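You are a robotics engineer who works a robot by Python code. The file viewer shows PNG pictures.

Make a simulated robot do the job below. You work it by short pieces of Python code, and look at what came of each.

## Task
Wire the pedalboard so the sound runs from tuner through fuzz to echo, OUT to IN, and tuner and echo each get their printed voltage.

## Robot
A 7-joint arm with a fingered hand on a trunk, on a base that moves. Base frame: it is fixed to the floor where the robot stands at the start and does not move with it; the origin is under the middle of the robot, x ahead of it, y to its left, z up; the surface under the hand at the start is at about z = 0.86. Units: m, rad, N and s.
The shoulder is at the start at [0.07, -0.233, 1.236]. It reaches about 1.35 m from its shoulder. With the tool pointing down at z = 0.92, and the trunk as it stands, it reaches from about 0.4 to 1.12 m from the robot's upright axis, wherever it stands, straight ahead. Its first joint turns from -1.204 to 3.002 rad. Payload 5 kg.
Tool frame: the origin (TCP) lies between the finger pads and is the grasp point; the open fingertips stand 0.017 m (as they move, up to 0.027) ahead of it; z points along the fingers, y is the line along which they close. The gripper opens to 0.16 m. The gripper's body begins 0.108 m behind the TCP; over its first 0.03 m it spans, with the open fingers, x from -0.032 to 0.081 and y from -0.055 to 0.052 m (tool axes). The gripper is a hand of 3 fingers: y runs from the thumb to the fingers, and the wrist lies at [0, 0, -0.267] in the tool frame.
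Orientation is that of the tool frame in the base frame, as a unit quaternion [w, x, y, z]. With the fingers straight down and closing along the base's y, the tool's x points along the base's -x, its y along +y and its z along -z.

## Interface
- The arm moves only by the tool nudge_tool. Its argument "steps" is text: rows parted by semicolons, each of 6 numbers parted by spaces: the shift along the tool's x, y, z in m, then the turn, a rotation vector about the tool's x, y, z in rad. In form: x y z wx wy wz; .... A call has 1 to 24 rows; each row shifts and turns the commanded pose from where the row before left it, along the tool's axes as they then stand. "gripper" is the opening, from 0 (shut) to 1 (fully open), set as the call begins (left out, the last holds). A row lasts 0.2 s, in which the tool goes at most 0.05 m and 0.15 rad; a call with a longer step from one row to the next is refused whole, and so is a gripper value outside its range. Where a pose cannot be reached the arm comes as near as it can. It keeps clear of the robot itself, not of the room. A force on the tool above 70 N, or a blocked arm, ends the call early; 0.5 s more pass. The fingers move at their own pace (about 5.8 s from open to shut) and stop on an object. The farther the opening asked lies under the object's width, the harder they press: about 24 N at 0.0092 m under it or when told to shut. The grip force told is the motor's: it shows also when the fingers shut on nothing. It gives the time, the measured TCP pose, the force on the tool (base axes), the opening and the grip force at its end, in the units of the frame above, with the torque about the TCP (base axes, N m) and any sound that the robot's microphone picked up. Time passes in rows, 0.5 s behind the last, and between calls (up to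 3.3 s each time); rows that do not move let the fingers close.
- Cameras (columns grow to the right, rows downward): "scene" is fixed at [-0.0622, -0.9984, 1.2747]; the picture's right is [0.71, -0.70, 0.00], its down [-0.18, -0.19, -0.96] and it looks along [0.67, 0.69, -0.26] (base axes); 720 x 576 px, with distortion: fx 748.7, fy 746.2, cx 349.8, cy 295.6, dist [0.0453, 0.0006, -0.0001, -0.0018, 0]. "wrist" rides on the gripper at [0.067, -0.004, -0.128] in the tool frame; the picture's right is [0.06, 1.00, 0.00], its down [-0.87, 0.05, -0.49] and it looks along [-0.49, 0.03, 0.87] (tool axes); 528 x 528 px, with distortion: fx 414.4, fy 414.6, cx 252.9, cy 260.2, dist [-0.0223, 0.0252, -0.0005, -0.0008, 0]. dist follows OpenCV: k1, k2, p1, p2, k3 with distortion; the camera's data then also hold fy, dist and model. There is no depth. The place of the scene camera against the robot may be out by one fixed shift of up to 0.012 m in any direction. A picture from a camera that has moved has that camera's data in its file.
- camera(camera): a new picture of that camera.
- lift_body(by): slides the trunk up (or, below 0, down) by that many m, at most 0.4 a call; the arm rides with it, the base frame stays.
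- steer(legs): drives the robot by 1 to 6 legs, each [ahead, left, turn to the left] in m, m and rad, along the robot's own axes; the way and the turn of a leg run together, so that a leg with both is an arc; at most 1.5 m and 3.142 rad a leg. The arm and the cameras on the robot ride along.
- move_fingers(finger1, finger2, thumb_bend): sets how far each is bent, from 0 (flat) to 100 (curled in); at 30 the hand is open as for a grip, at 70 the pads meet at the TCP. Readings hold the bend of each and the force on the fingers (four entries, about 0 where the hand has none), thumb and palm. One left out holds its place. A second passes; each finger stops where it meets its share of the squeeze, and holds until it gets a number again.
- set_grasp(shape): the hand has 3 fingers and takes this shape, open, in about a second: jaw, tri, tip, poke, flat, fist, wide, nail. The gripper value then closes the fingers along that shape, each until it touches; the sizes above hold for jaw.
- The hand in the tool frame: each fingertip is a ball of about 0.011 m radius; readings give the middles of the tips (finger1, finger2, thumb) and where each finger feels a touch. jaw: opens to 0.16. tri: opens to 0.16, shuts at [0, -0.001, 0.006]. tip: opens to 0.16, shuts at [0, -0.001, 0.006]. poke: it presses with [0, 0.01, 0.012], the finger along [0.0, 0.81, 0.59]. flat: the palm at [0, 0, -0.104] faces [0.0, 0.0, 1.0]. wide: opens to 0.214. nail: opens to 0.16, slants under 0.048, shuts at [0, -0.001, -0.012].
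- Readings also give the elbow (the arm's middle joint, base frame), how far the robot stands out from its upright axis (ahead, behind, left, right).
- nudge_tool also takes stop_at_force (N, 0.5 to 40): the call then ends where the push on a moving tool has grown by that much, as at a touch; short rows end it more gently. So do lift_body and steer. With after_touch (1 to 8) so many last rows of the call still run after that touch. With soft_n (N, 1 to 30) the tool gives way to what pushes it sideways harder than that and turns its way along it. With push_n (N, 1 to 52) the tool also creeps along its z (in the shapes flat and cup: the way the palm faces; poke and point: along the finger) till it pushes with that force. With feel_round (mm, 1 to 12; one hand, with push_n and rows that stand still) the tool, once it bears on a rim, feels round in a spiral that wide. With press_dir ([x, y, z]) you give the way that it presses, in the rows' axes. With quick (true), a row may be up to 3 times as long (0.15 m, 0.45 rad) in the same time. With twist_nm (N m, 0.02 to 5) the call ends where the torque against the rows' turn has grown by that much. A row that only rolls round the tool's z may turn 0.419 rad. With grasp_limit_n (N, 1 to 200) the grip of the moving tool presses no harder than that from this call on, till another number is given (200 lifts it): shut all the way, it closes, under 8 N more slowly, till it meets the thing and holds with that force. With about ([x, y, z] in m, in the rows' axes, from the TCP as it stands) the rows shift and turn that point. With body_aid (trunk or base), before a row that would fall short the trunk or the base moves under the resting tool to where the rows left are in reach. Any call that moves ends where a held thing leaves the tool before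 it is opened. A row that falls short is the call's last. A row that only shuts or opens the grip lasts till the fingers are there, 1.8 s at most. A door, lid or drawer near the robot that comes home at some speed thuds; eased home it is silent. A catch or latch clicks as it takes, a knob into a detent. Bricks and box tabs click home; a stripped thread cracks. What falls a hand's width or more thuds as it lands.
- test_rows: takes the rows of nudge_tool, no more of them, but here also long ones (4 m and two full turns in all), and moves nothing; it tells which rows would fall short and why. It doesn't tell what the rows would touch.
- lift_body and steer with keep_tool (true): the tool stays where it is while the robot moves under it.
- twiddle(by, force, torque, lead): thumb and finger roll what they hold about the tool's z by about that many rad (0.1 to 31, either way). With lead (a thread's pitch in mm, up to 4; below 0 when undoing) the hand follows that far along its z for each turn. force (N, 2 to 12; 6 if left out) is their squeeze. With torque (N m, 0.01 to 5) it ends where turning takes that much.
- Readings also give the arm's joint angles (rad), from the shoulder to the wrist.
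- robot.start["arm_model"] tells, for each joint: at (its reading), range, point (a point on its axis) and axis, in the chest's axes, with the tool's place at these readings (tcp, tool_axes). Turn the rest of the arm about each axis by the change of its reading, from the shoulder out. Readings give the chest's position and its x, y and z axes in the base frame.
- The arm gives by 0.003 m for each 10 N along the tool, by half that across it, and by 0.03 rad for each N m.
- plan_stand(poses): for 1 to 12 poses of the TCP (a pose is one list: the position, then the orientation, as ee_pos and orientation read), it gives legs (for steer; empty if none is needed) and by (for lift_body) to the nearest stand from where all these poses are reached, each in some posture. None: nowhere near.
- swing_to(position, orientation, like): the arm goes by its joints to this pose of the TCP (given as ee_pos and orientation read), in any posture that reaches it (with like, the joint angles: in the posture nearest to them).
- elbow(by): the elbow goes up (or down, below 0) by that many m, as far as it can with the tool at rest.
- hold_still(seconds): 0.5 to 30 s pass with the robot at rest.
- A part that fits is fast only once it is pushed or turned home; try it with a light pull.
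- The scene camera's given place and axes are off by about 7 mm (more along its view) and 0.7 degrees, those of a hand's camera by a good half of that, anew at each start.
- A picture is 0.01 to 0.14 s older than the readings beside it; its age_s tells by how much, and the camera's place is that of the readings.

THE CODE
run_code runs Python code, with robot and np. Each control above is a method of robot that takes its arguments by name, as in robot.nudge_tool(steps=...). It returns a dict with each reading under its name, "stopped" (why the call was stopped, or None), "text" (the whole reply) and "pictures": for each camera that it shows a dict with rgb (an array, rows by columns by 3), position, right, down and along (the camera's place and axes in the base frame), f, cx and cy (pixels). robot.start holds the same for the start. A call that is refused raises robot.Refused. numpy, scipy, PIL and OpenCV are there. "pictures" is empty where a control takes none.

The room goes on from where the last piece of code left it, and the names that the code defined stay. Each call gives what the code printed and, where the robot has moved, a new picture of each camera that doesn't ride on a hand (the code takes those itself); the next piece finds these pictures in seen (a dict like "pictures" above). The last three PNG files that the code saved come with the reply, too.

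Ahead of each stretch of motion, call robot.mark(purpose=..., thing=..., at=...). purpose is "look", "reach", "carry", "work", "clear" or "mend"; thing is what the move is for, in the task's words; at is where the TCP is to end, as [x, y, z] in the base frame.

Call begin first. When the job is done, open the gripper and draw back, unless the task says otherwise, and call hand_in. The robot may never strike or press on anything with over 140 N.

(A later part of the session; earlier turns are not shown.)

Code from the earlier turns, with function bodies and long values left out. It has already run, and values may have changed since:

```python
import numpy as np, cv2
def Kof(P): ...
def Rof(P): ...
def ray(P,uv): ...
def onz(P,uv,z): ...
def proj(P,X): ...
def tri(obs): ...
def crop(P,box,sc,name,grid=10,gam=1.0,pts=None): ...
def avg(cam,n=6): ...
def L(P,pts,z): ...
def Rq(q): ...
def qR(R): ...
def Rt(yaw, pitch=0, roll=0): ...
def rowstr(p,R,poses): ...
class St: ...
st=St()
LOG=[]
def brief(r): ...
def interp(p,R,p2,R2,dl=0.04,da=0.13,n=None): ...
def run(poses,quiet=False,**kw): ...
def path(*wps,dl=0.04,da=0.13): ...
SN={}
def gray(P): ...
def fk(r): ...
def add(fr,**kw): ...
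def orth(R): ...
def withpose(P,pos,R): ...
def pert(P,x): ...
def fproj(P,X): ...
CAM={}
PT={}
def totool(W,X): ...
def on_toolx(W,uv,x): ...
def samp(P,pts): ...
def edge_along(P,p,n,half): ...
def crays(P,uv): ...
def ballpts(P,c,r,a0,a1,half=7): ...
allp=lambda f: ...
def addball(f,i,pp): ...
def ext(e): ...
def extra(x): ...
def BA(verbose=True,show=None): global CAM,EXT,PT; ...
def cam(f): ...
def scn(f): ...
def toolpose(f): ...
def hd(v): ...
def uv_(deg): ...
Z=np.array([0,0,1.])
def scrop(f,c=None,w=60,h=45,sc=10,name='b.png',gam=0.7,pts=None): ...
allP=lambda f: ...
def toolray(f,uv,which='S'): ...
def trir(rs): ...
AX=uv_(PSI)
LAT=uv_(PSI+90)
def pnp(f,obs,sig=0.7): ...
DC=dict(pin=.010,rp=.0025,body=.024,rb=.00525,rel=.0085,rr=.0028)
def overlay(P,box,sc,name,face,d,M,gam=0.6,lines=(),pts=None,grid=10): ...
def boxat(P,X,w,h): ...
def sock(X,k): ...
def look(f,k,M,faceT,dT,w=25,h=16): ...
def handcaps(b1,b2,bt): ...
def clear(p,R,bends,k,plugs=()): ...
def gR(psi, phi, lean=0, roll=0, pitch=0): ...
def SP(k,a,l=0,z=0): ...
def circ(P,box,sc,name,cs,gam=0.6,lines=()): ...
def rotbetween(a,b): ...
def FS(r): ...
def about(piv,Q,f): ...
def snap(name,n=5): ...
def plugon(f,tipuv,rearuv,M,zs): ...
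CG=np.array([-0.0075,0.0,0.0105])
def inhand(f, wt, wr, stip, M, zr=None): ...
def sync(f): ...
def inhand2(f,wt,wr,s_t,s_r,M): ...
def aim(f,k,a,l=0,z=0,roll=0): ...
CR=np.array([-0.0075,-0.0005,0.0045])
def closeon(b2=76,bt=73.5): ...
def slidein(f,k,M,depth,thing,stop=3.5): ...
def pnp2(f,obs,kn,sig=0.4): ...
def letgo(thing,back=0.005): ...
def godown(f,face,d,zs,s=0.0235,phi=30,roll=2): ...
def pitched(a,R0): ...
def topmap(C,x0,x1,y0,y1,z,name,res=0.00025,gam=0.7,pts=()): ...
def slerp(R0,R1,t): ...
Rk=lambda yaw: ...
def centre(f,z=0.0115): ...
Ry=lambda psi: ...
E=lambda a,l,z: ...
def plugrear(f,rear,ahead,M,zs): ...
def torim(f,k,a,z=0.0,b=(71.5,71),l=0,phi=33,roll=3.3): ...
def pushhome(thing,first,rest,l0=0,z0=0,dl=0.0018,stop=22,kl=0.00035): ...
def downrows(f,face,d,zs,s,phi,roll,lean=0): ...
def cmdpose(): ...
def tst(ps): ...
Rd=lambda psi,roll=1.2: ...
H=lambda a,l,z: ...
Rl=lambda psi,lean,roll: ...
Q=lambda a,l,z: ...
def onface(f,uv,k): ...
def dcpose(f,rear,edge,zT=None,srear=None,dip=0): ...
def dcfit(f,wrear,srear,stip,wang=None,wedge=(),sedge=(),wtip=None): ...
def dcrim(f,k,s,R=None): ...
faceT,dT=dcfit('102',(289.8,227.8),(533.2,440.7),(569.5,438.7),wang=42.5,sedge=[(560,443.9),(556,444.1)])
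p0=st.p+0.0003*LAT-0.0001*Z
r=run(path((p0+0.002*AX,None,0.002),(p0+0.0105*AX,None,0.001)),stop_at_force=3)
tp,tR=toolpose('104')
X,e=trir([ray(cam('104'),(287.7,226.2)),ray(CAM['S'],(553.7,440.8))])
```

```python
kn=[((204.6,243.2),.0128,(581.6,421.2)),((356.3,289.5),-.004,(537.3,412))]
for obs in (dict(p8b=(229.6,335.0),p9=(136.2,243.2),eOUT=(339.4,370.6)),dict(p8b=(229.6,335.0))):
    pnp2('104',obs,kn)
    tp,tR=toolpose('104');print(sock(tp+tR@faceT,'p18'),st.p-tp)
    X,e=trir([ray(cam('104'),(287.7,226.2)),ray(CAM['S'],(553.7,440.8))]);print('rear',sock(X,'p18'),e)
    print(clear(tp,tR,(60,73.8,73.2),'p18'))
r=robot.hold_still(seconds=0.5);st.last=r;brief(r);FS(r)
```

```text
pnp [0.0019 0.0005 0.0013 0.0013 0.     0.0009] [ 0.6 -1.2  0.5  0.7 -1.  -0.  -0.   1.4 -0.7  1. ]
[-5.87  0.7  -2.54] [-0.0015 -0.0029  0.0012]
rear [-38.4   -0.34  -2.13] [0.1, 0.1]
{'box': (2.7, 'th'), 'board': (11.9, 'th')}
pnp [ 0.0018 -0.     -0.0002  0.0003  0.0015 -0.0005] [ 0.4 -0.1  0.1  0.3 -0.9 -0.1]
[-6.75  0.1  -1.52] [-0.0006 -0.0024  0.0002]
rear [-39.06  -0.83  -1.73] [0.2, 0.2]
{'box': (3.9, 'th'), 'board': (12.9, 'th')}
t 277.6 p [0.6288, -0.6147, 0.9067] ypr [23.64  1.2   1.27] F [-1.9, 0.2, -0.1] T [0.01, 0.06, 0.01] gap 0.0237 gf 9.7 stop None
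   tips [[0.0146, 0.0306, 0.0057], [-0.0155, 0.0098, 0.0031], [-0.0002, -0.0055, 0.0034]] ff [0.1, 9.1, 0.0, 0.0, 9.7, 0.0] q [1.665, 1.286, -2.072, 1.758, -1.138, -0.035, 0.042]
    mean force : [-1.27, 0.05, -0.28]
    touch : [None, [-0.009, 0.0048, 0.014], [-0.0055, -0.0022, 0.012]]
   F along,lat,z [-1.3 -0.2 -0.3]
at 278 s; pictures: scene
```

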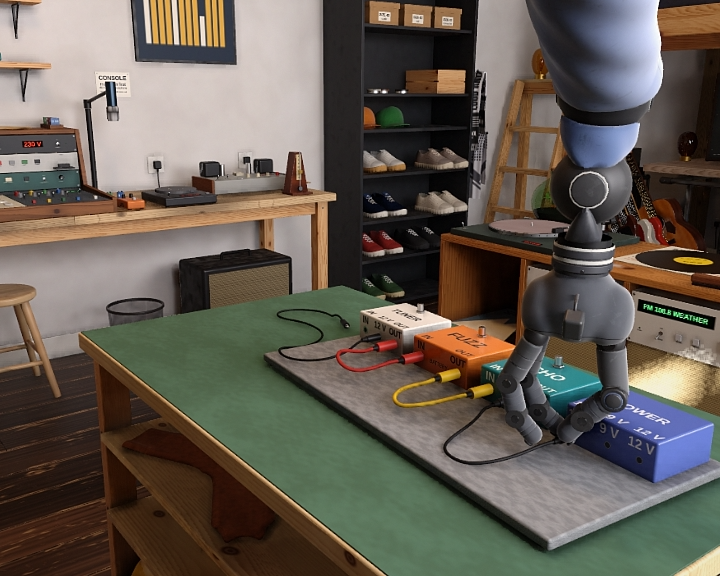

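```python
r=run(path((st.p+0.002*AX+0.0003*Z,None,0.001)),stop_at_force=4);FS(r)
snap('105');SN['105']=(SN['105'][0],avg('scene',8))
crop(SN['105'][0],(150,190,400,420),4,'a.png',gam=0.5,grid=10);scrop('105',w=40,h=30,sc=14,gam=0.55);crop(SN['105'][0],(205,305,265,365),16,'c.png',gam=0.6,grid=5)
```

```text
t 278.7 p [0.6308, -0.6142, 0.9075] ypr [23.53  1.09  1.29] F [-4.1, 0.1, -0.7] T [0.03, 0.11, 0.01] gap 0.0236 gf 9.7 stop None
   tips [[0.0146, 0.0306, 0.0057], [-0.0155, 0.0098, 0.0031], [-0.0002, -0.0055, 0.0034]] ff [0.1, 9.0, 0.0, 0.1, 10.4, 0.1] q [1.663, 1.285, -2.072, 1.752, -1.141, -0.03, 0.04]
    touch : [None, [-0.0095, 0.0063, 0.0151], [-0.005, -0.0017, 0.0125]]
    joints allow a turn about the tool's z of : [2.967, -2.967]
   F along,lat,z [-4.  -0.7 -0.7]
frames used 4
at 279 s; pictures: scene, a.png, b.png, c.png
```

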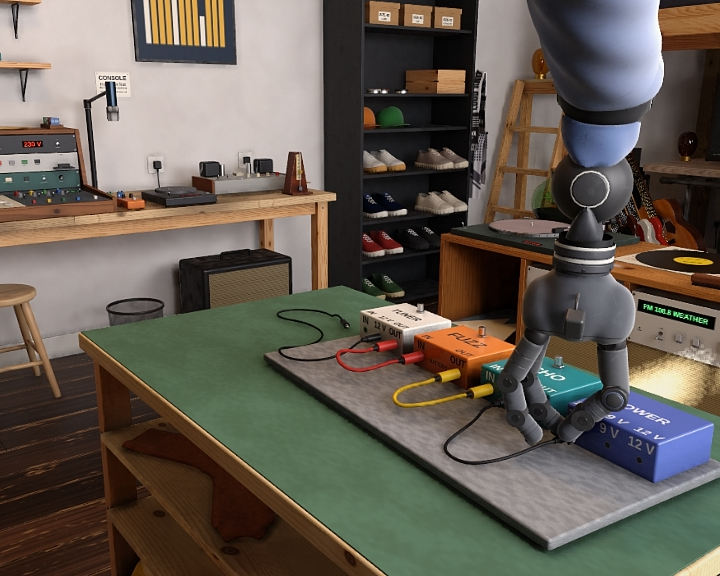

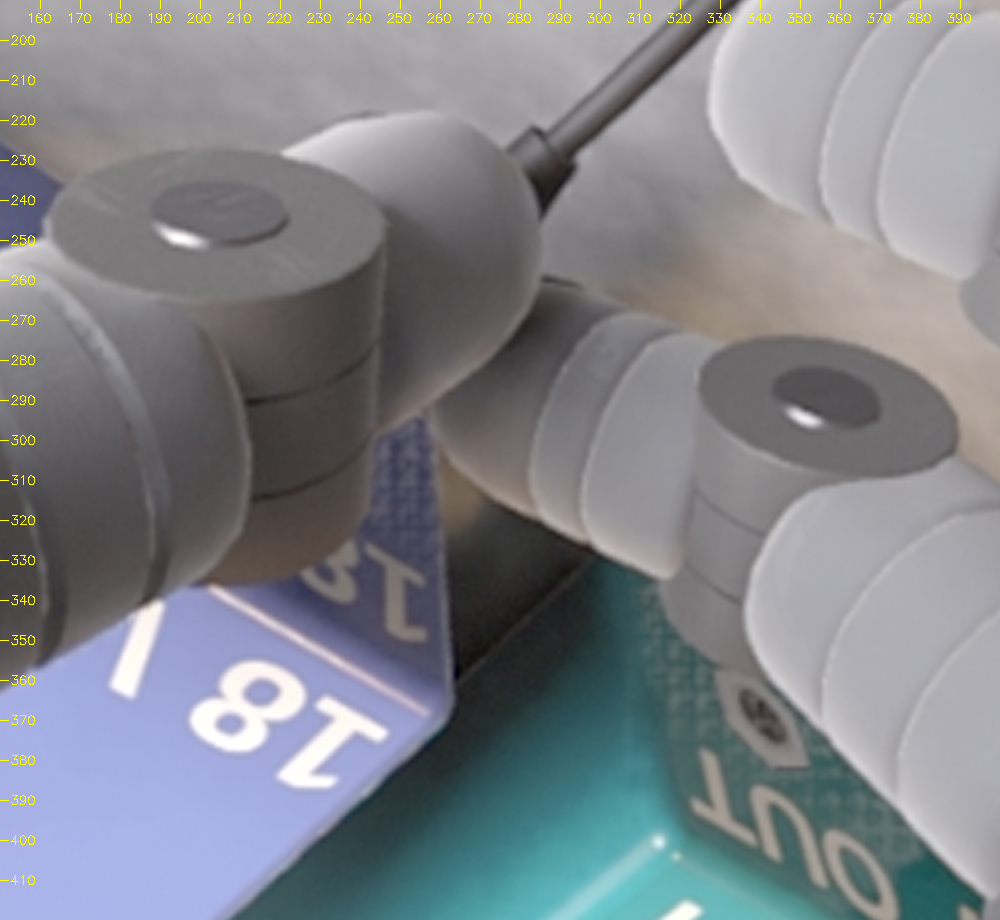

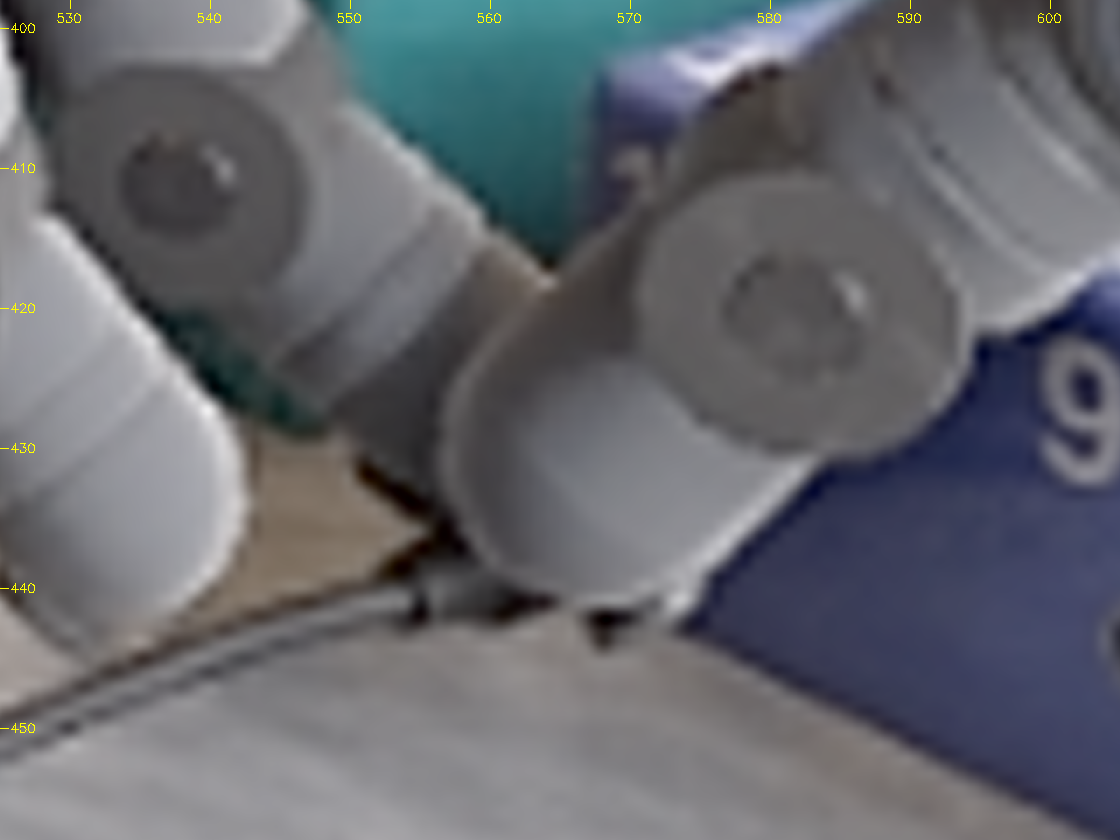

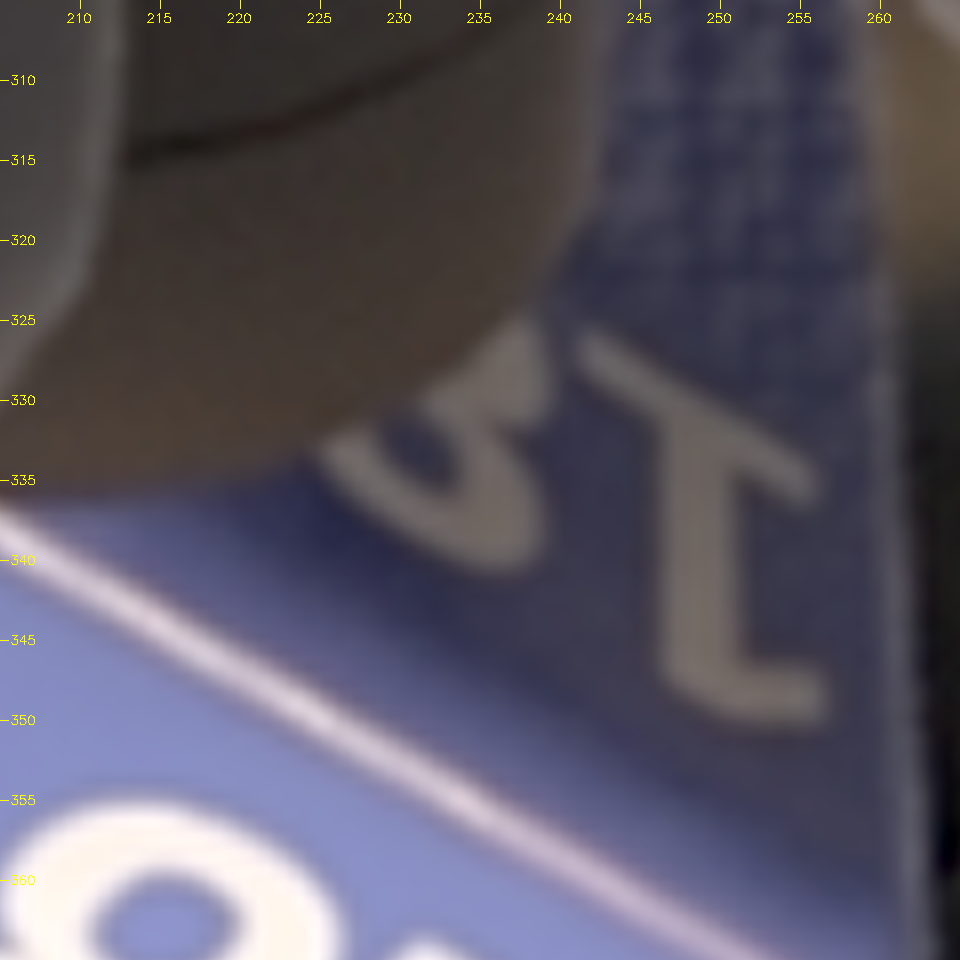

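```python
pnp2('105',dict(p8b=(231.2,332.9)),[((204.9,243.2),.0128,(582.1,420.6)),((356.3,289.5),-.004,(537.8,411.3))])
tp,tR=toolpose('105');print(sock(tp+tR@faceT,'p18'),st.p-tp)
X,e=trir([ray(cam('105'),(288.7,226.4)),ray(CAM['S'],(554.3,440.4))]);print('rear',sock(X,'p18'),e)
print(clear(tp,tR,(60,73.8,73.2),'p18'),clear(tp+0.001*AX,tR,(59,69.3,70.2),'p18'),clear(tp+0.001*AX,tR,(59,69.3,71),'p18'))
print(st.last['bend'])
for r in LOG[-30:]: print(r['time_s'],r['ee_pos'],r['bend'],r['wrist_force'],r.get('heard'),r['fingertips'][1:])
```

```text
pnp [ 0.002   0.0006 -0.0009 -0.0001  0.0017 -0.0003] [ 0.3 -0.1  0.1  0.4 -0.6  0.1]
[-5.97  0.06 -1.06] [ 0.0006 -0.0027  0.    ]
rear [-38.24  -0.59  -1.48] [0.4, 0.4]
{'box': (3.4, 'th'), 'board': (13.3, 'th')} {'box': (0.1, 'th'), 'board': (13.2, 'th')} {'box': (0.7, 'th'), 'board': (13.2, 'th')}
[60.0, 71.0, 71.0]
207.9 [0.4618, -0.3195, 0.9195] [62.0, 66.0, 65.0] [0.4, 0.1, 0.8] None [[-0.0136, 0.0186, 0.0066], [-0.0007, -0.022, 0.0057]]
213.9 [0.4519, -0.3186, 0.8775] [62.0, 66.0, 65.0] [-0.9, -0.3, 2.1] None [[-0.0136, 0.0186, 0.0066], [-0.0007, -0.022, 0.0057]]
214.3 [0.4526, -0.3184, 0.8789] [62.0, 66.0, 65.0] [0.5, -0.3, 3.0] None [[-0.0136, 0.0186, 0.0066], [0.0002, -0.021, 0.0055]]
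220.2 [0.5388, -0.4206, 1.1718] [62.0, 72.0, 70.0] [0.6, -0.4, 0.3] None [[-0.0148, 0.0066, 0.0039], [-0.0003, -0.0101, 0.0038]]
230.1 [0.6406, -0.6295, 1.1571] [62.0, 72.0, 70.0] [-0.2, 0.0, -0.3] None [[-0.0148, 0.0066, 0.0039], [-0.0003, -0.0101, 0.0038]]
234.9 [0.6308, -0.5063, 0.9093] [62.0, 72.0, 70.0] [-0.4, 0.6, 0.1] None [[-0.0148, 0.0066, 0.0039], [-0.0003, -0.0101, 0.0038]]
236.1 [0.6462, -0.51, 0.9074] [62.0, 72.0, 70.0] [-0.7, 0.1, -0.4] None [[-0.0148, 0.0066, 0.0039], [-0.0003, -0.0101, 0.0038]]
237.7 [0.6519, -0.5095, 0.9098] [62.0, 73.0, 70.0] [0.8, 0.6, 0.0] None [[-0.0149, 0.0049, 0.0027], [0.0005, -0.0071, 0.0039]]
238.7 [0.6428, -0.5126, 0.9094] [62.0, 73.0, 70.0] [0.8, 0.8, -0.5] None [[-0.0149, 0.0049, 0.0027], [0.0005, -0.0071, 0.0039]]
242.2 [0.6437, -0.5135, 0.8959] [62.0, 68.0, 67.0] [0.1, -1.0, 1.1] None [[-0.014, 0.0153, 0.0054], [0.0006, -0.0179, 0.0054]]
242.9 [0.644, -0.5146, 0.8956] [62.0, 68.0, 67.0] [0.1, 0.2, 5.0] None [[-0.014, 0.0153, 0.0054], [0.0002, -0.0171, 0.0043]]
245.6 [0.6327, -0.5099, 0.9085] [62.0, 71.0, 72.0] [1.1, 0.0, 0.6] None [[-0.0145, 0.0078, 0.0042], [-0.0006, -0.0056, 0.0034]]
246.8 [0.6413, -0.5105, 0.9074] [62.0, 71.0, 72.0] [0.5, -1.0, -0.5] None [[-0.0145, 0.0078, 0.0042], [-0.0006, -0.0056, 0.0034]]
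249.1 [0.6505, -0.513, 0.9081] [62.0, 72.0, 71.0] [0.5, -1.3, -0.5] None [[-0.0153, 0.0074, 0.0033], [0.0001, -0.0066, 0.0029]]
250.4 [0.6497, -0.5107, 0.9088] [62.0, 72.0, 71.0] [0.0, -1.3, -1.1] None [[-0.0146, 0.0075, 0.0033], [0.0001, -0.0066, 0.0029]]
253.1 [0.6344, -0.5108, 0.8981] [59.0, 69.0, 70.0] [0.2, 0.2, -0.2] None [[-0.0154, 0.0125, 0.0056], [0.0002, -0.0128, 0.005]]
255.5 [0.639, -0.5106, 0.9006] [59.0, 71.0, 69.0] [-1.1, 1.3, 1.3] None [[-0.0153, 0.0078, 0.0037], [0.0005, -0.0102, 0.0018]]
257.2 [0.6367, -0.5105, 0.8994] [59.0, 69.0, 68.0] [0.3, -0.3, 0.1] None [[-0.0146, 0.0133, 0.0064], [-0.0005, -0.0135, 0.0053]]
258.0 [0.6358, -0.5103, 0.8957] [59.0, 69.0, 68.0] [-0.2, 0.0, -0.2] None [[-0.0146, 0.0133, 0.0064], [-0.0005, -0.0135, 0.0053]]
260.4 [0.638, -0.5122, 0.8976] [59.0, 70.0, 72.0] [-3.1, 0.4, 1.0] None [[-0.0142, 0.0114, 0.0045], [0.0, -0.0042, 0.0021]]
261.5 [0.6408, -0.5117, 0.8967] [59.0, 69.0, 72.0] [-8.1, 1.9, -0.2] None [[-0.0143, 0.0129, 0.0043], [0.0008, -0.003, 0.0021]]
262.8 [0.6449, -0.5111, 0.8975] [59.0, 71.0, 67.0] [-7.3, 5.1, 0.4] snap [[-0.0155, 0.0082, 0.0035], [0.0003, -0.0136, 0.003]]
263.5 [0.6442, -0.5108, 0.8978] [59.0, 72.0, 68.0] [-3.5, 3.4, -0.4] None [[-0.0153, 0.0076, 0.003], [0.0002, -0.0152, 0.0047]]
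266.8 [0.6088, -0.6075, 0.9161] [60.0, 67.0, 67.0] [0.0, 0.0, -0.2] None [[-0.0151, 0.0164, 0.0053], [0.0005, -0.0176, 0.0048]]
269.0 [0.6043, -0.6054, 0.8955] [60.0, 67.0, 66.0] [0.1, -0.1, -0.6] None [[-0.0151, 0.0164, 0.0053], [0.0003, -0.0195, 0.0052]]
269.7 [0.6043, -0.6056, 0.895] [60.0, 67.0, 67.0] [0.5, -1.5, 4.4] None [[-0.0151, 0.0164, 0.0053], [0.0002, -0.0172, 0.0044]]
272.4 [0.6069, -0.6027, 0.9097] [60.0, 71.0, 72.0] [0.8, -1.3, -0.4] None [[-0.0155, 0.0098, 0.0031], [-0.0004, -0.0053, 0.0024]]
274.5 [0.6218, -0.6125, 0.9086] [60.0, 71.0, 72.0] [0.0, -0.2, 0.0] None [[-0.0155, 0.0098, 0.0031], [-0.0004, -0.0053, 0.0024]]
277.1 [0.6288, -0.6147, 0.9067] [60.0, 71.0, 71.0] [-1.5, 0.2, -0.4] None [[-0.0155, 0.0098, 0.0031], [-0.0002, -0.0055, 0.0034]]
278.7 [0.6308, -0.6142, 0.9075] [60.0, 71.0, 71.0] [-4.1, 0.1, -0.7] None [[-0.0155, 0.0098, 0.0031], [-0.0002, -0.0055, 0.0034]]
at 279 s; pictures: none, as the robot has not moved
```

```python
r=robot.move_fingers(finger1=59,finger2=68.3,thumb_bend=71.0);st.last=r;brief(r)
snap('106');SN['106']=(SN['106'][0],avg('scene',8))
crop(SN['106'][0],(200,190,360,370),6,'a.png',gam=0.5,grid=10);scrop('106',w=40,h=30,sc=14,gam=0.55)
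```

```text
t 279.9 p [0.632, -0.6145, 0.9086] ypr [23.53  1.31  1.25] F [0.5, -0.5, -0.3] T [0.01, 0.01, 0.0] gap 0.025 gf 0.5 stop None
   tips [[0.0152, 0.0334, 0.0052], [-0.0149, 0.0147, 0.0049], [-0.0002, -0.0055, 0.0034]] ff [0.1, 0.1, 0.1, 0.0, 0.4, 0.0] q [1.665, 1.285, -2.07, 1.752, -1.14, -0.033, 0.04]
    mean force : [-2.17, 0.62, 0.43]
    touch : [None, None, [-0.0058, -0.0006, 0.0121]]
frames used 3
at 280 s; pictures: scene, a.png, b.png
```

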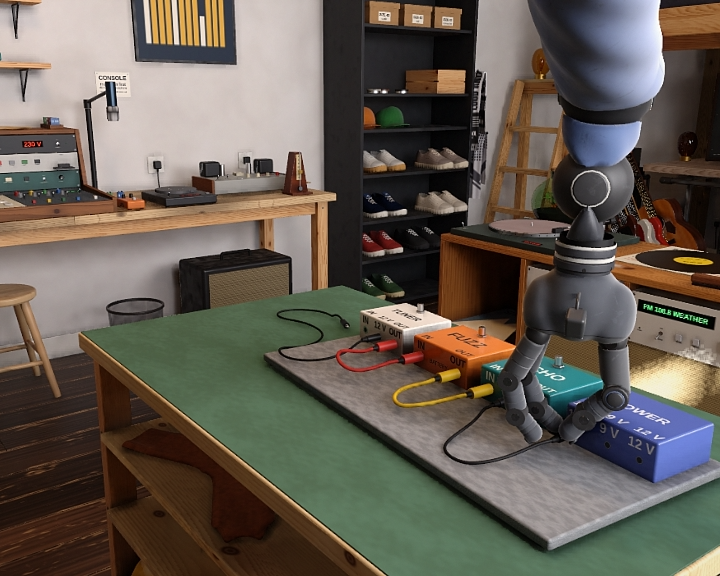

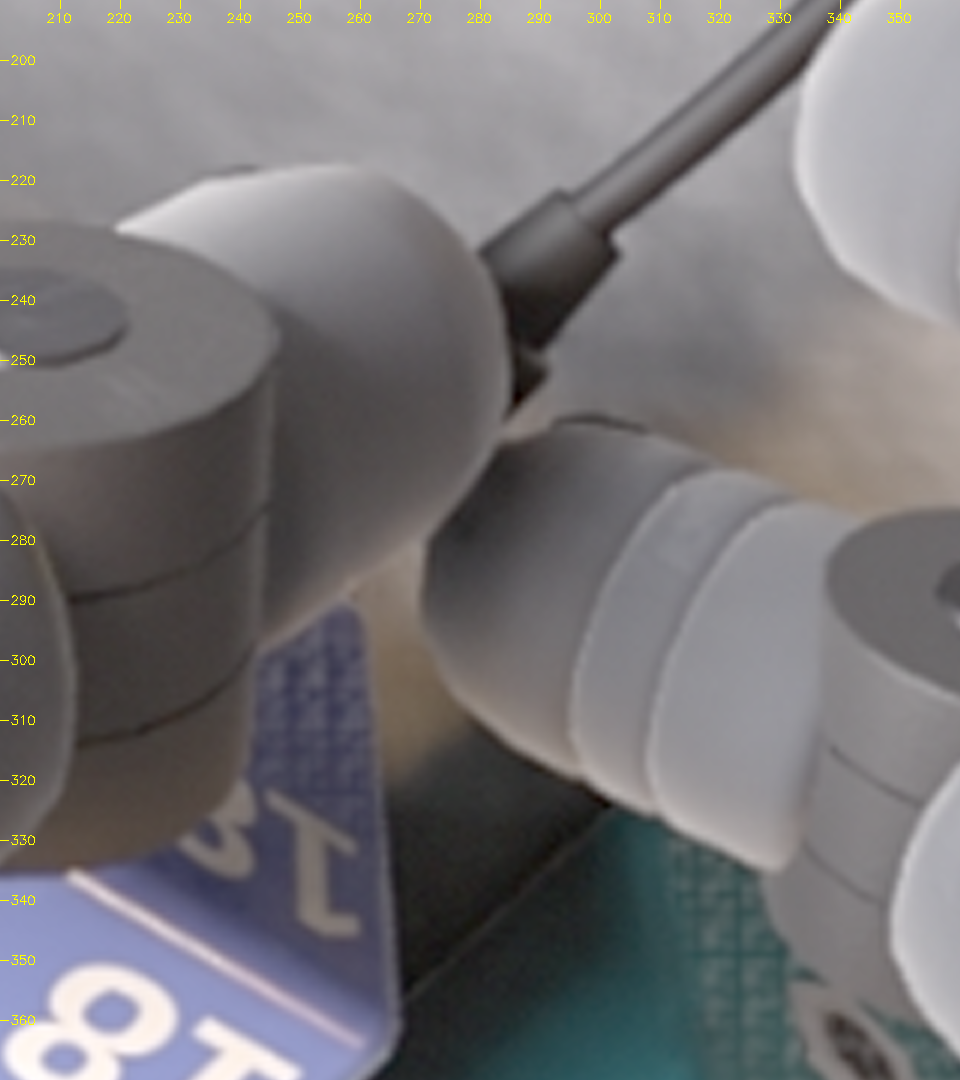

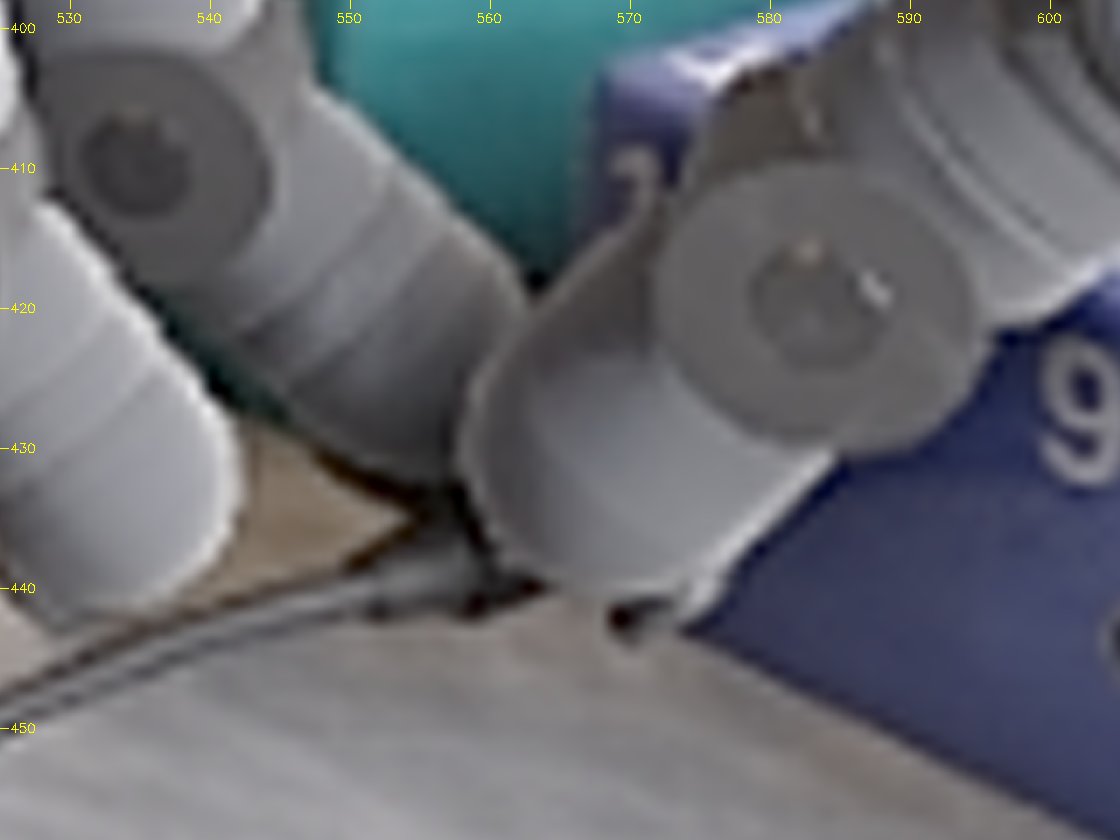

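```python
pnp2('106',dict(p8b=(234.9,328.6)),[((204.6,242.8),.0128,(583.4,420.0)),((368,289.5),-.004,(534.7,410))])
tp,tR=toolpose('106');print(st.p-tp)
X,e=trir([ray(cam('106'),(298.2,227)),ray(CAM['S'],(551.6,439.6))]);print('rear',sock(X,'p18'),e)
for th in (71.5,70.2,69.5): print(th,clear(tp,tR,(59,68.3,th),'p18'),[np.round(c,4) for n,c,r_ in handcaps(59,68.3,th) if n=='th'][:1],[np.round(c,4) for n,c,r_ in handcaps(59,68.3,th) if n=='th'][-1:])
print(CR,CG)
```

```text
pnp [ 0.001   0.0001 -0.0005 -0.0002  0.0004  0.0004] [-0.4  0.   0.2 -0.1  1.2  0.3]
[-0.001  -0.0021 -0.0008]
rear [-38.2    2.94  -2.11] [0.2, 0.2]
71.5 {'box': (0.9, 'th'), 'board': (14.1, 'th')} [array([ 0.   , -0.009,  0.005])] [array([ 0.006 , -0.0092,  0.0194])]
70.2 {'box': (-0.1, 'th'), 'board': (14.0, 'th')} [array([ 0.    , -0.0116,  0.005 ])] [array([ 0.006 , -0.0121,  0.0194])]
69.5 {'box': (-0.6, 'th'), 'board': (14.0, 'th')} [array([ 0.   , -0.013,  0.005])] [array([ 0.006 , -0.0136,  0.0194])]
[-0.0075 -0.0005  0.0045] [-0.0075  0.      0.0105]
at 280 s; pictures: none, as the robot has not moved
```

```python
s=np.array([-38.2,1.5,-2.6])
st.p=np.array(st.last['ee_pos'])*0+st.p
pm=np.array(st.last['ee_pos']);print(pm-st.p)
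pt=st.p+SP('p18',s[0],0.6*s[1]-0.3,0.6*s[2])-(tp+tR@CR)-0.0026*Z
d=pt-st.p;print(pt,d@np.array([AX,LAT,Z]).T*1000)
robot.mark(purpose='reach',thing='short power lead',at=pt.tolist())
r=run(path((st.p-0.001*AX-0.002*LAT+0.0005*Z,None),(st.p-0.009*AX-0.001*LAT,None,0.004)))
r=robot.move_fingers(thumb_bend=69.3);st.last=r;brief(r)
snap('107');SN['107']=(SN['107'][0],avg('scene',8))
crop(SN['107'][0],(190,200,370,380),6,'a.png',gam=0.5,grid=10);scrop('107',w=40,h=30,sc=14,gam=0.55)
```

```text
[0.0012 0.0006 0.0016]
[ 0.6146 -0.6105  0.8934] [-16.7944   1.2226 -13.6003]
t 281.2 p [0.6227, -0.6143, 0.9071] ypr [23.53  1.31  1.25] F [-0.5, -0.1, 0.0] T [-0.02, 0.0, -0.03] gap 0.03 gf 0.1 stop None
   tips [[0.0152, 0.0334, 0.0052], [-0.0159, 0.015, 0.0059], [0.0006, -0.01, 0.0048]] ff [0.0, 0.0, 0.0, 0.1, 0.0, 0.0] q [1.663, 1.299, -2.068, 1.772, -1.141, -0.042, 0.044]
    joints allow a turn about the tool's z of : [2.967, -2.967]
t 282.1 p [0.6227, -0.6143, 0.907] ypr [23.53  1.31  1.25] F [0.5, 0.0, 0.5] T [-0.03, 0.05, 0.05] gap 0.0338 gf 0.1 stop None
   tips [[0.0152, 0.0334, 0.0052], [-0.0159, 0.015, 0.0059], [-0.0005, -0.0145, 0.0051]] ff [0.0, 0.1, 0.1, 0.1, 0.0, 0.0] q [1.663, 1.299, -2.068, 1.772, -1.141, -0.042, 0.044]
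    mean force : [-0.12, -0.26, -0.38]
frames used 4
at 282 s; pictures: scene, a.png, b.png
```

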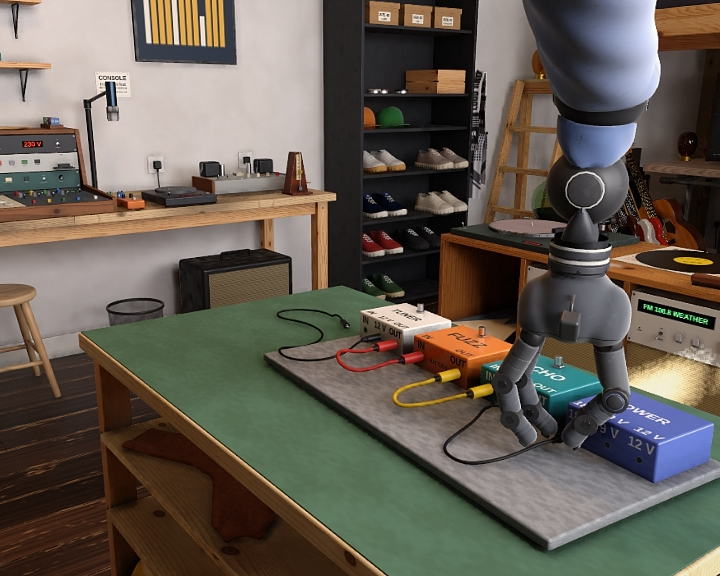

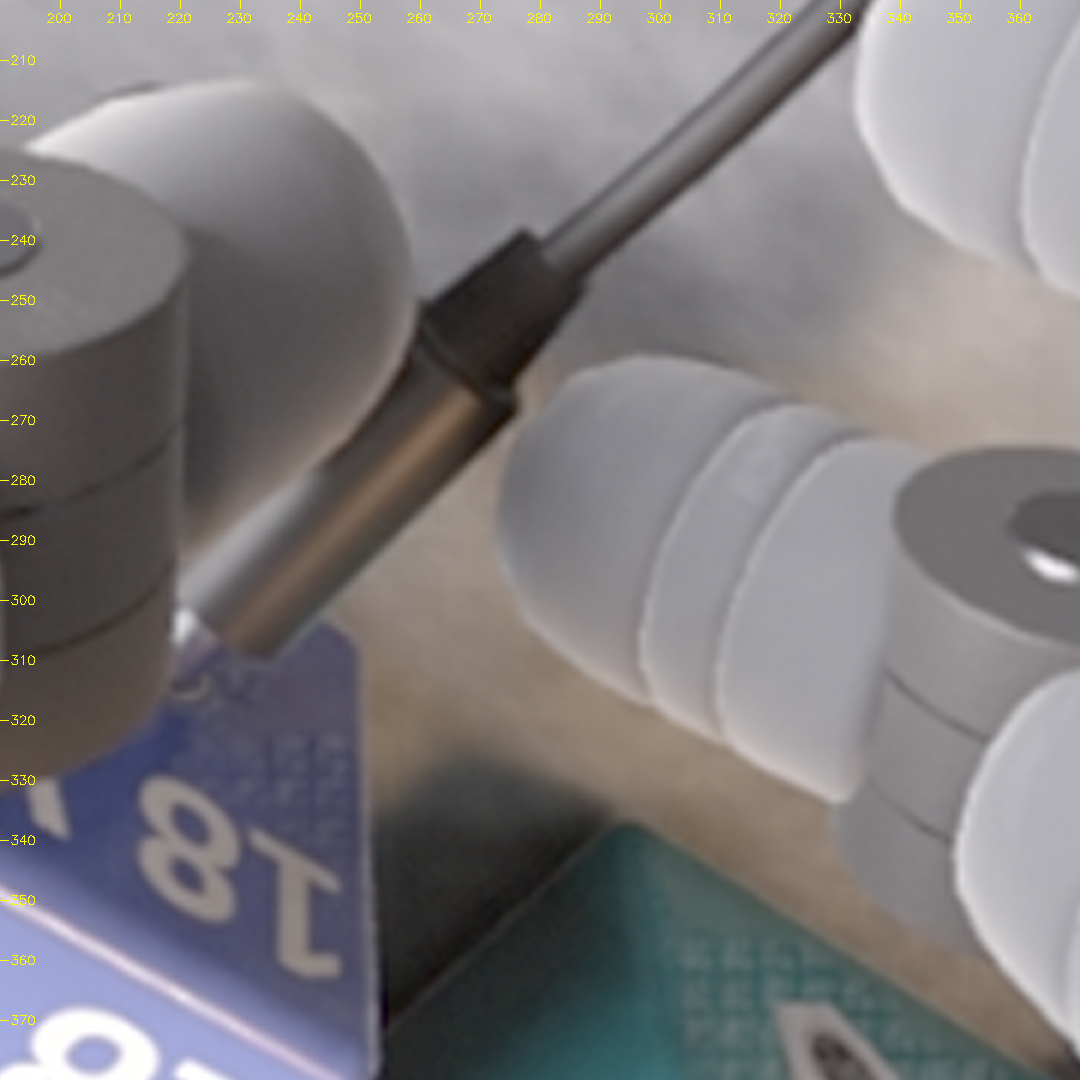

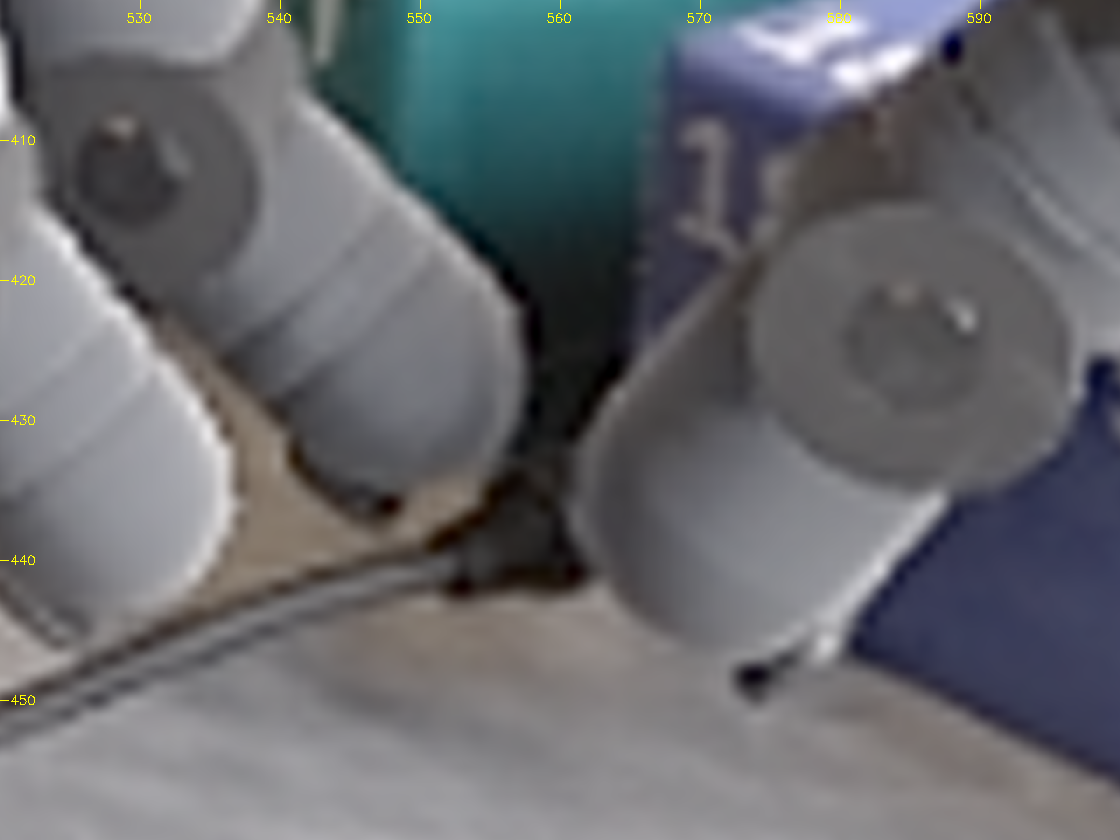

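```python
pnp2('107',dict(p8b=(221.2,345.8),p8a=(221.6,337.2)),[((179.5,239.5),.0128,(585.2,424.7)),((371.5,289.5),-.004,(529.1,412.3))])
tp,tR=toolpose('107');print(st.p-tp,np.array(st.last['ee_pos'])-st.p)
X,e=trir([ray(cam('107'),(282.9,243.3)),ray(CAM['S'],(552.0,440.1))]);s=sock(X,'p18');print('rear',s,e)
pt=st.p+SP('p18',s[0],0.6*s[1]-0.3,0.6*s[2])-(tp+tR@CR)
print(pt,(pt-st.p)@np.array([AX,LAT,Z]).T*1000)
print(sock(tp+tR@np.array([-.008,.002,.0036]),'p18'))
print('e18 ref',sock(np.array([0.6358,-0.5103,0.8957]),'e18'),sock(pt,'p18'))
```

```text
pnp [ 0.0007 -0.0004 -0.0008  0.001   0.0008 -0.    ] [ 0.3 -0.1  0.  -0.2  0.3  0.5 -1.1  0.2]
[-0.0009 -0.0023 -0.0004] [ 0.001 -0.     0.   ]
rear [-38.81   1.89  -2.09] [0.2, 0.2]
[ 0.6142 -0.6104  0.8967] [ -8.1902   2.3148 -10.3477]
[-31.65   0.82  10.06]
e18 ref [-44.62  -7.7    1.7 ] [-45.64  -5.64   2.65]
at 282 s; pictures: none, as the robot has not moved
```

```python
p0=st.p.copy();h=-0.0076*AX+0.0016*LAT
r=run(path((p0+0.7*h-0.002*Z,None,0.005),(p0+h-0.007*Z,None,0.005),(p0+h-0.0114*Z,None,0.003)))
r=robot.move_fingers(finger2=73.2,thumb_bend=73.2);st.last=r;brief(r);FS(r)
snap('108');SN['108']=(SN['108'][0],avg('scene',8))
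crop(SN['108'][0],(180,200,400,420),5,'a.png',gam=0.5,grid=10);scrop('108',w=40,h=30,sc=14,gam=0.55)
```

```text
t 283.7 p [0.6162, -0.6094, 0.8961] ypr [23.53  1.31  1.25] F [0.1, 0.2, -0.5] T [-0.03, 0.04, -0.03] gap 0.0339 gf 0.0 stop None
   tips [[0.0152, 0.0334, 0.0052], [-0.0159, 0.015, 0.0059], [-0.0005, -0.0145, 0.0051]] ff [0.1, 0.0, 0.0, 0.0, 0.1, 0.0] q [1.642, 1.3, -2.07, 1.78, -1.122, -0.054, 0.049]
    joints allow a turn about the tool's z of : [2.967, -2.967]
t 284.8 p [0.6157, -0.6094, 0.8963] ypr [23.64  1.27  1.02] F [-1.8, -0.2, 1.3] T [-0.01, -0.03, 0.0] gap 0.0254 gf 10.0 stop None
   tips [[0.0152, 0.0334, 0.0052], [-0.0147, 0.0102, 0.0035], [0.0, -0.0049, 0.0016]] ff [0.1, 9.8, 0.0, 0.0, 10.3, 0.1] q [1.642, 1.302, -2.07, 1.782, -1.122, -0.054, 0.047]
    mean force : [-0.81, 0.03, 0.27]
    touch : [None, [-0.0113, 0.0034, 0.0072], [-0.0074, -0.0005, 0.0063]]
   F along,lat,z [-0.8 -0.1  0.3]
at 285 s; pictures: scene, a.png, b.png
```

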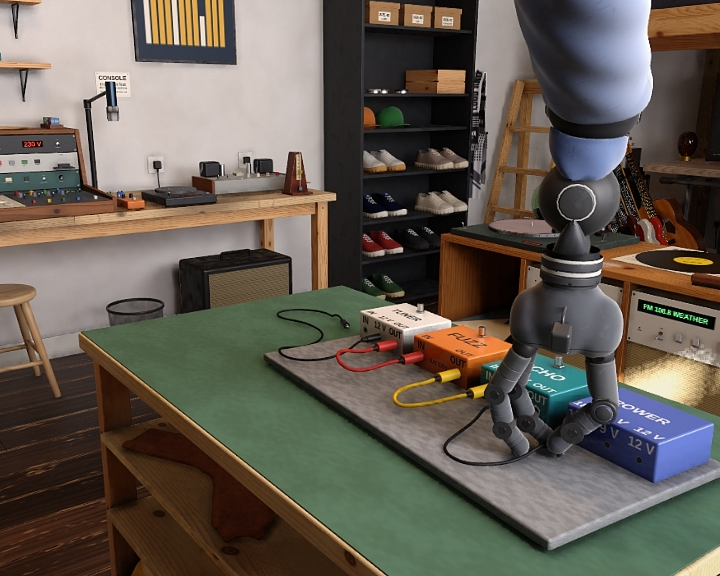

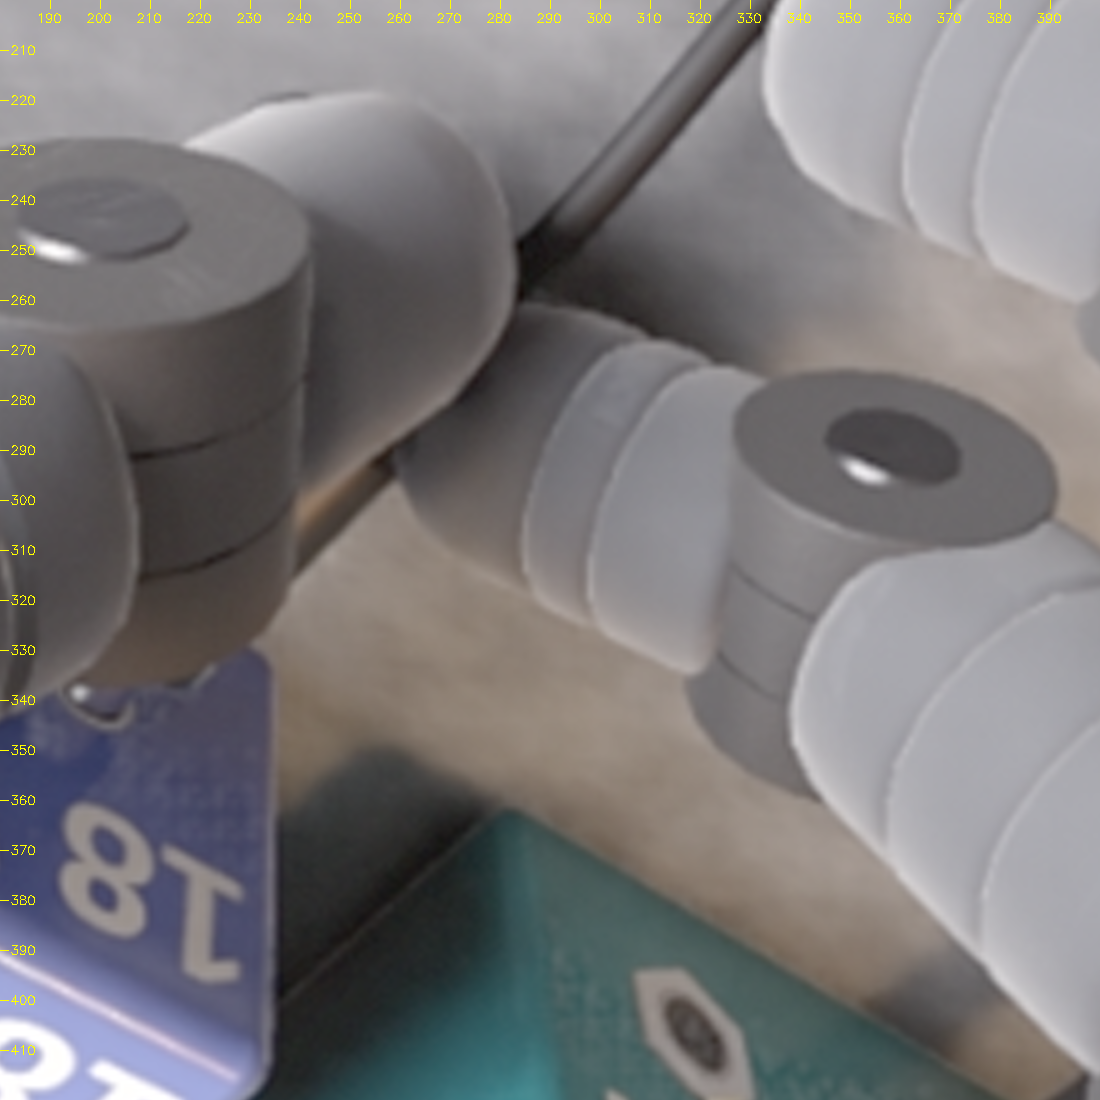

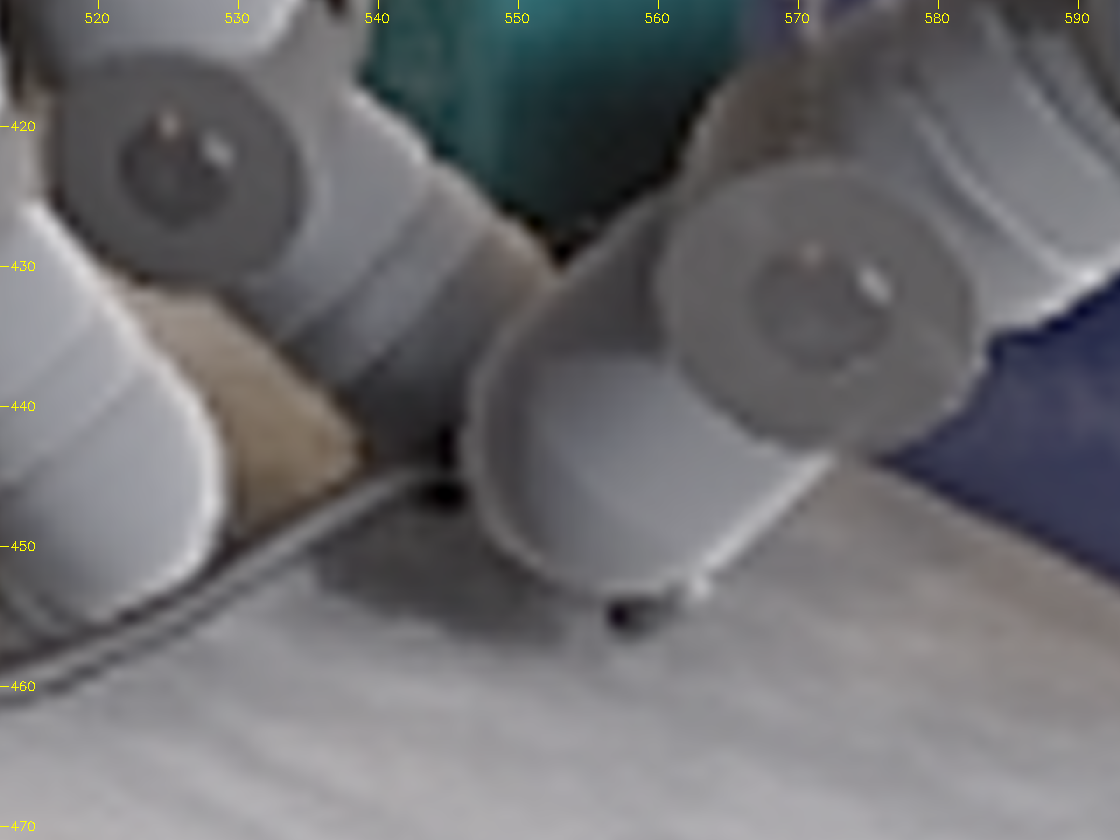

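```python
crop(SN['108'][0],(175,310,255,400),11,'a.png',gam=0.6,grid=5)
pnp2('108',dict(p8b=(200.6,379.2),p8a=(201.4,369.5)),[((200.9,243.7),.0128,(571.6,433.2)),((358.6,289.5),-.004,(525.7,423.2))])
tp,tR=toolpose('108');print(st.p-tp,np.array(st.last['ee_pos'])-st.p)
print(sock(tp+tR@np.array([-.008,.002,.0036]),'p18'),sock(tp+tR@np.array([-.0093,.0015,.0075]),'p18'))
X,e=trir([ray(cam('108'),(290,249.5)),ray(CAM['S'],(544.5,445.7))]);print('cord',sock(X,'p18'),e,(X-tp)@tR)
for r in LOG[-14:-8]: print(r['time_s'],r['ee_pos'],r['wrist_force'],r.get('touch'),r['finger forces'])
crop(SN['108'][1],(500,420,570,475),15,'b.png',gam=0.6,grid=5,pts=fproj(CAM['S'],np.array([SP('p18',a,0,z) for a in(-39,-45,-55) for z in (0,-5)])))
```

```text
pnp [ 0.0018  0.0008 -0.0009  0.0002  0.0024 -0.0007] [ 0.2  0.2  0.4 -0.5 -0.5  0.3 -1.1  0.7]
[-0.0006 -0.0031  0.    ] [0.0011 0.0018 0.0007]
[-39.69   3.15  -1.79] [-38.33   3.61  -5.67]
cord [-48.43   4.38  -7.11] [1.0, 1.0] [-0.0015  0.0079  0.0089]
258.0 [0.6358, -0.5103, 0.8957] [-0.2, 0.0, -0.2] None [0.0, 0.0, 0.1, 0.0, 0.1, 0.0]
260.4 [0.638, -0.5122, 0.8976] [-3.1, 0.4, 1.0] [None, [-0.0112, 0.0056, 0.0034], [-0.0072, 0.0022, 0.0031]] [0.0, 14.2, 0.0, 0.1, 13.1, 0.0]
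261.5 [0.6408, -0.5117, 0.8967] [-8.1, 1.9, -0.2] [None, [-0.0107, 0.0073, 0.0045], [-0.0071, 0.0031, 0.0027]] [0.0, 14.5, 0.0, 0.0, 14.0, 0.0]
262.8 [0.6449, -0.5111, 0.8975] [-7.3, 5.1, 0.4] [None, [-0.014, 0.0015, 0.0035], [-0.0092, -0.009, 0.0035]] [0.1, 7.1, 0.1, 0.0, 2.6, 0.0]
263.5 [0.6442, -0.5108, 0.8978] [-3.5, 3.4, -0.4] [None, [-0.0136, -0.0009, 0.0017], [-0.0099, -0.0101, 0.0032]] [0.0, 5.0, 0.0, 0.1, 1.1, 0.0]
266.8 [0.6088, -0.6075, 0.9161] [0.0, 0.0, -0.2] None [0.0, 0.0, 0.0, 0.0, 0.1, 0.0]
at 285 s; pictures: a.png, b.png
```

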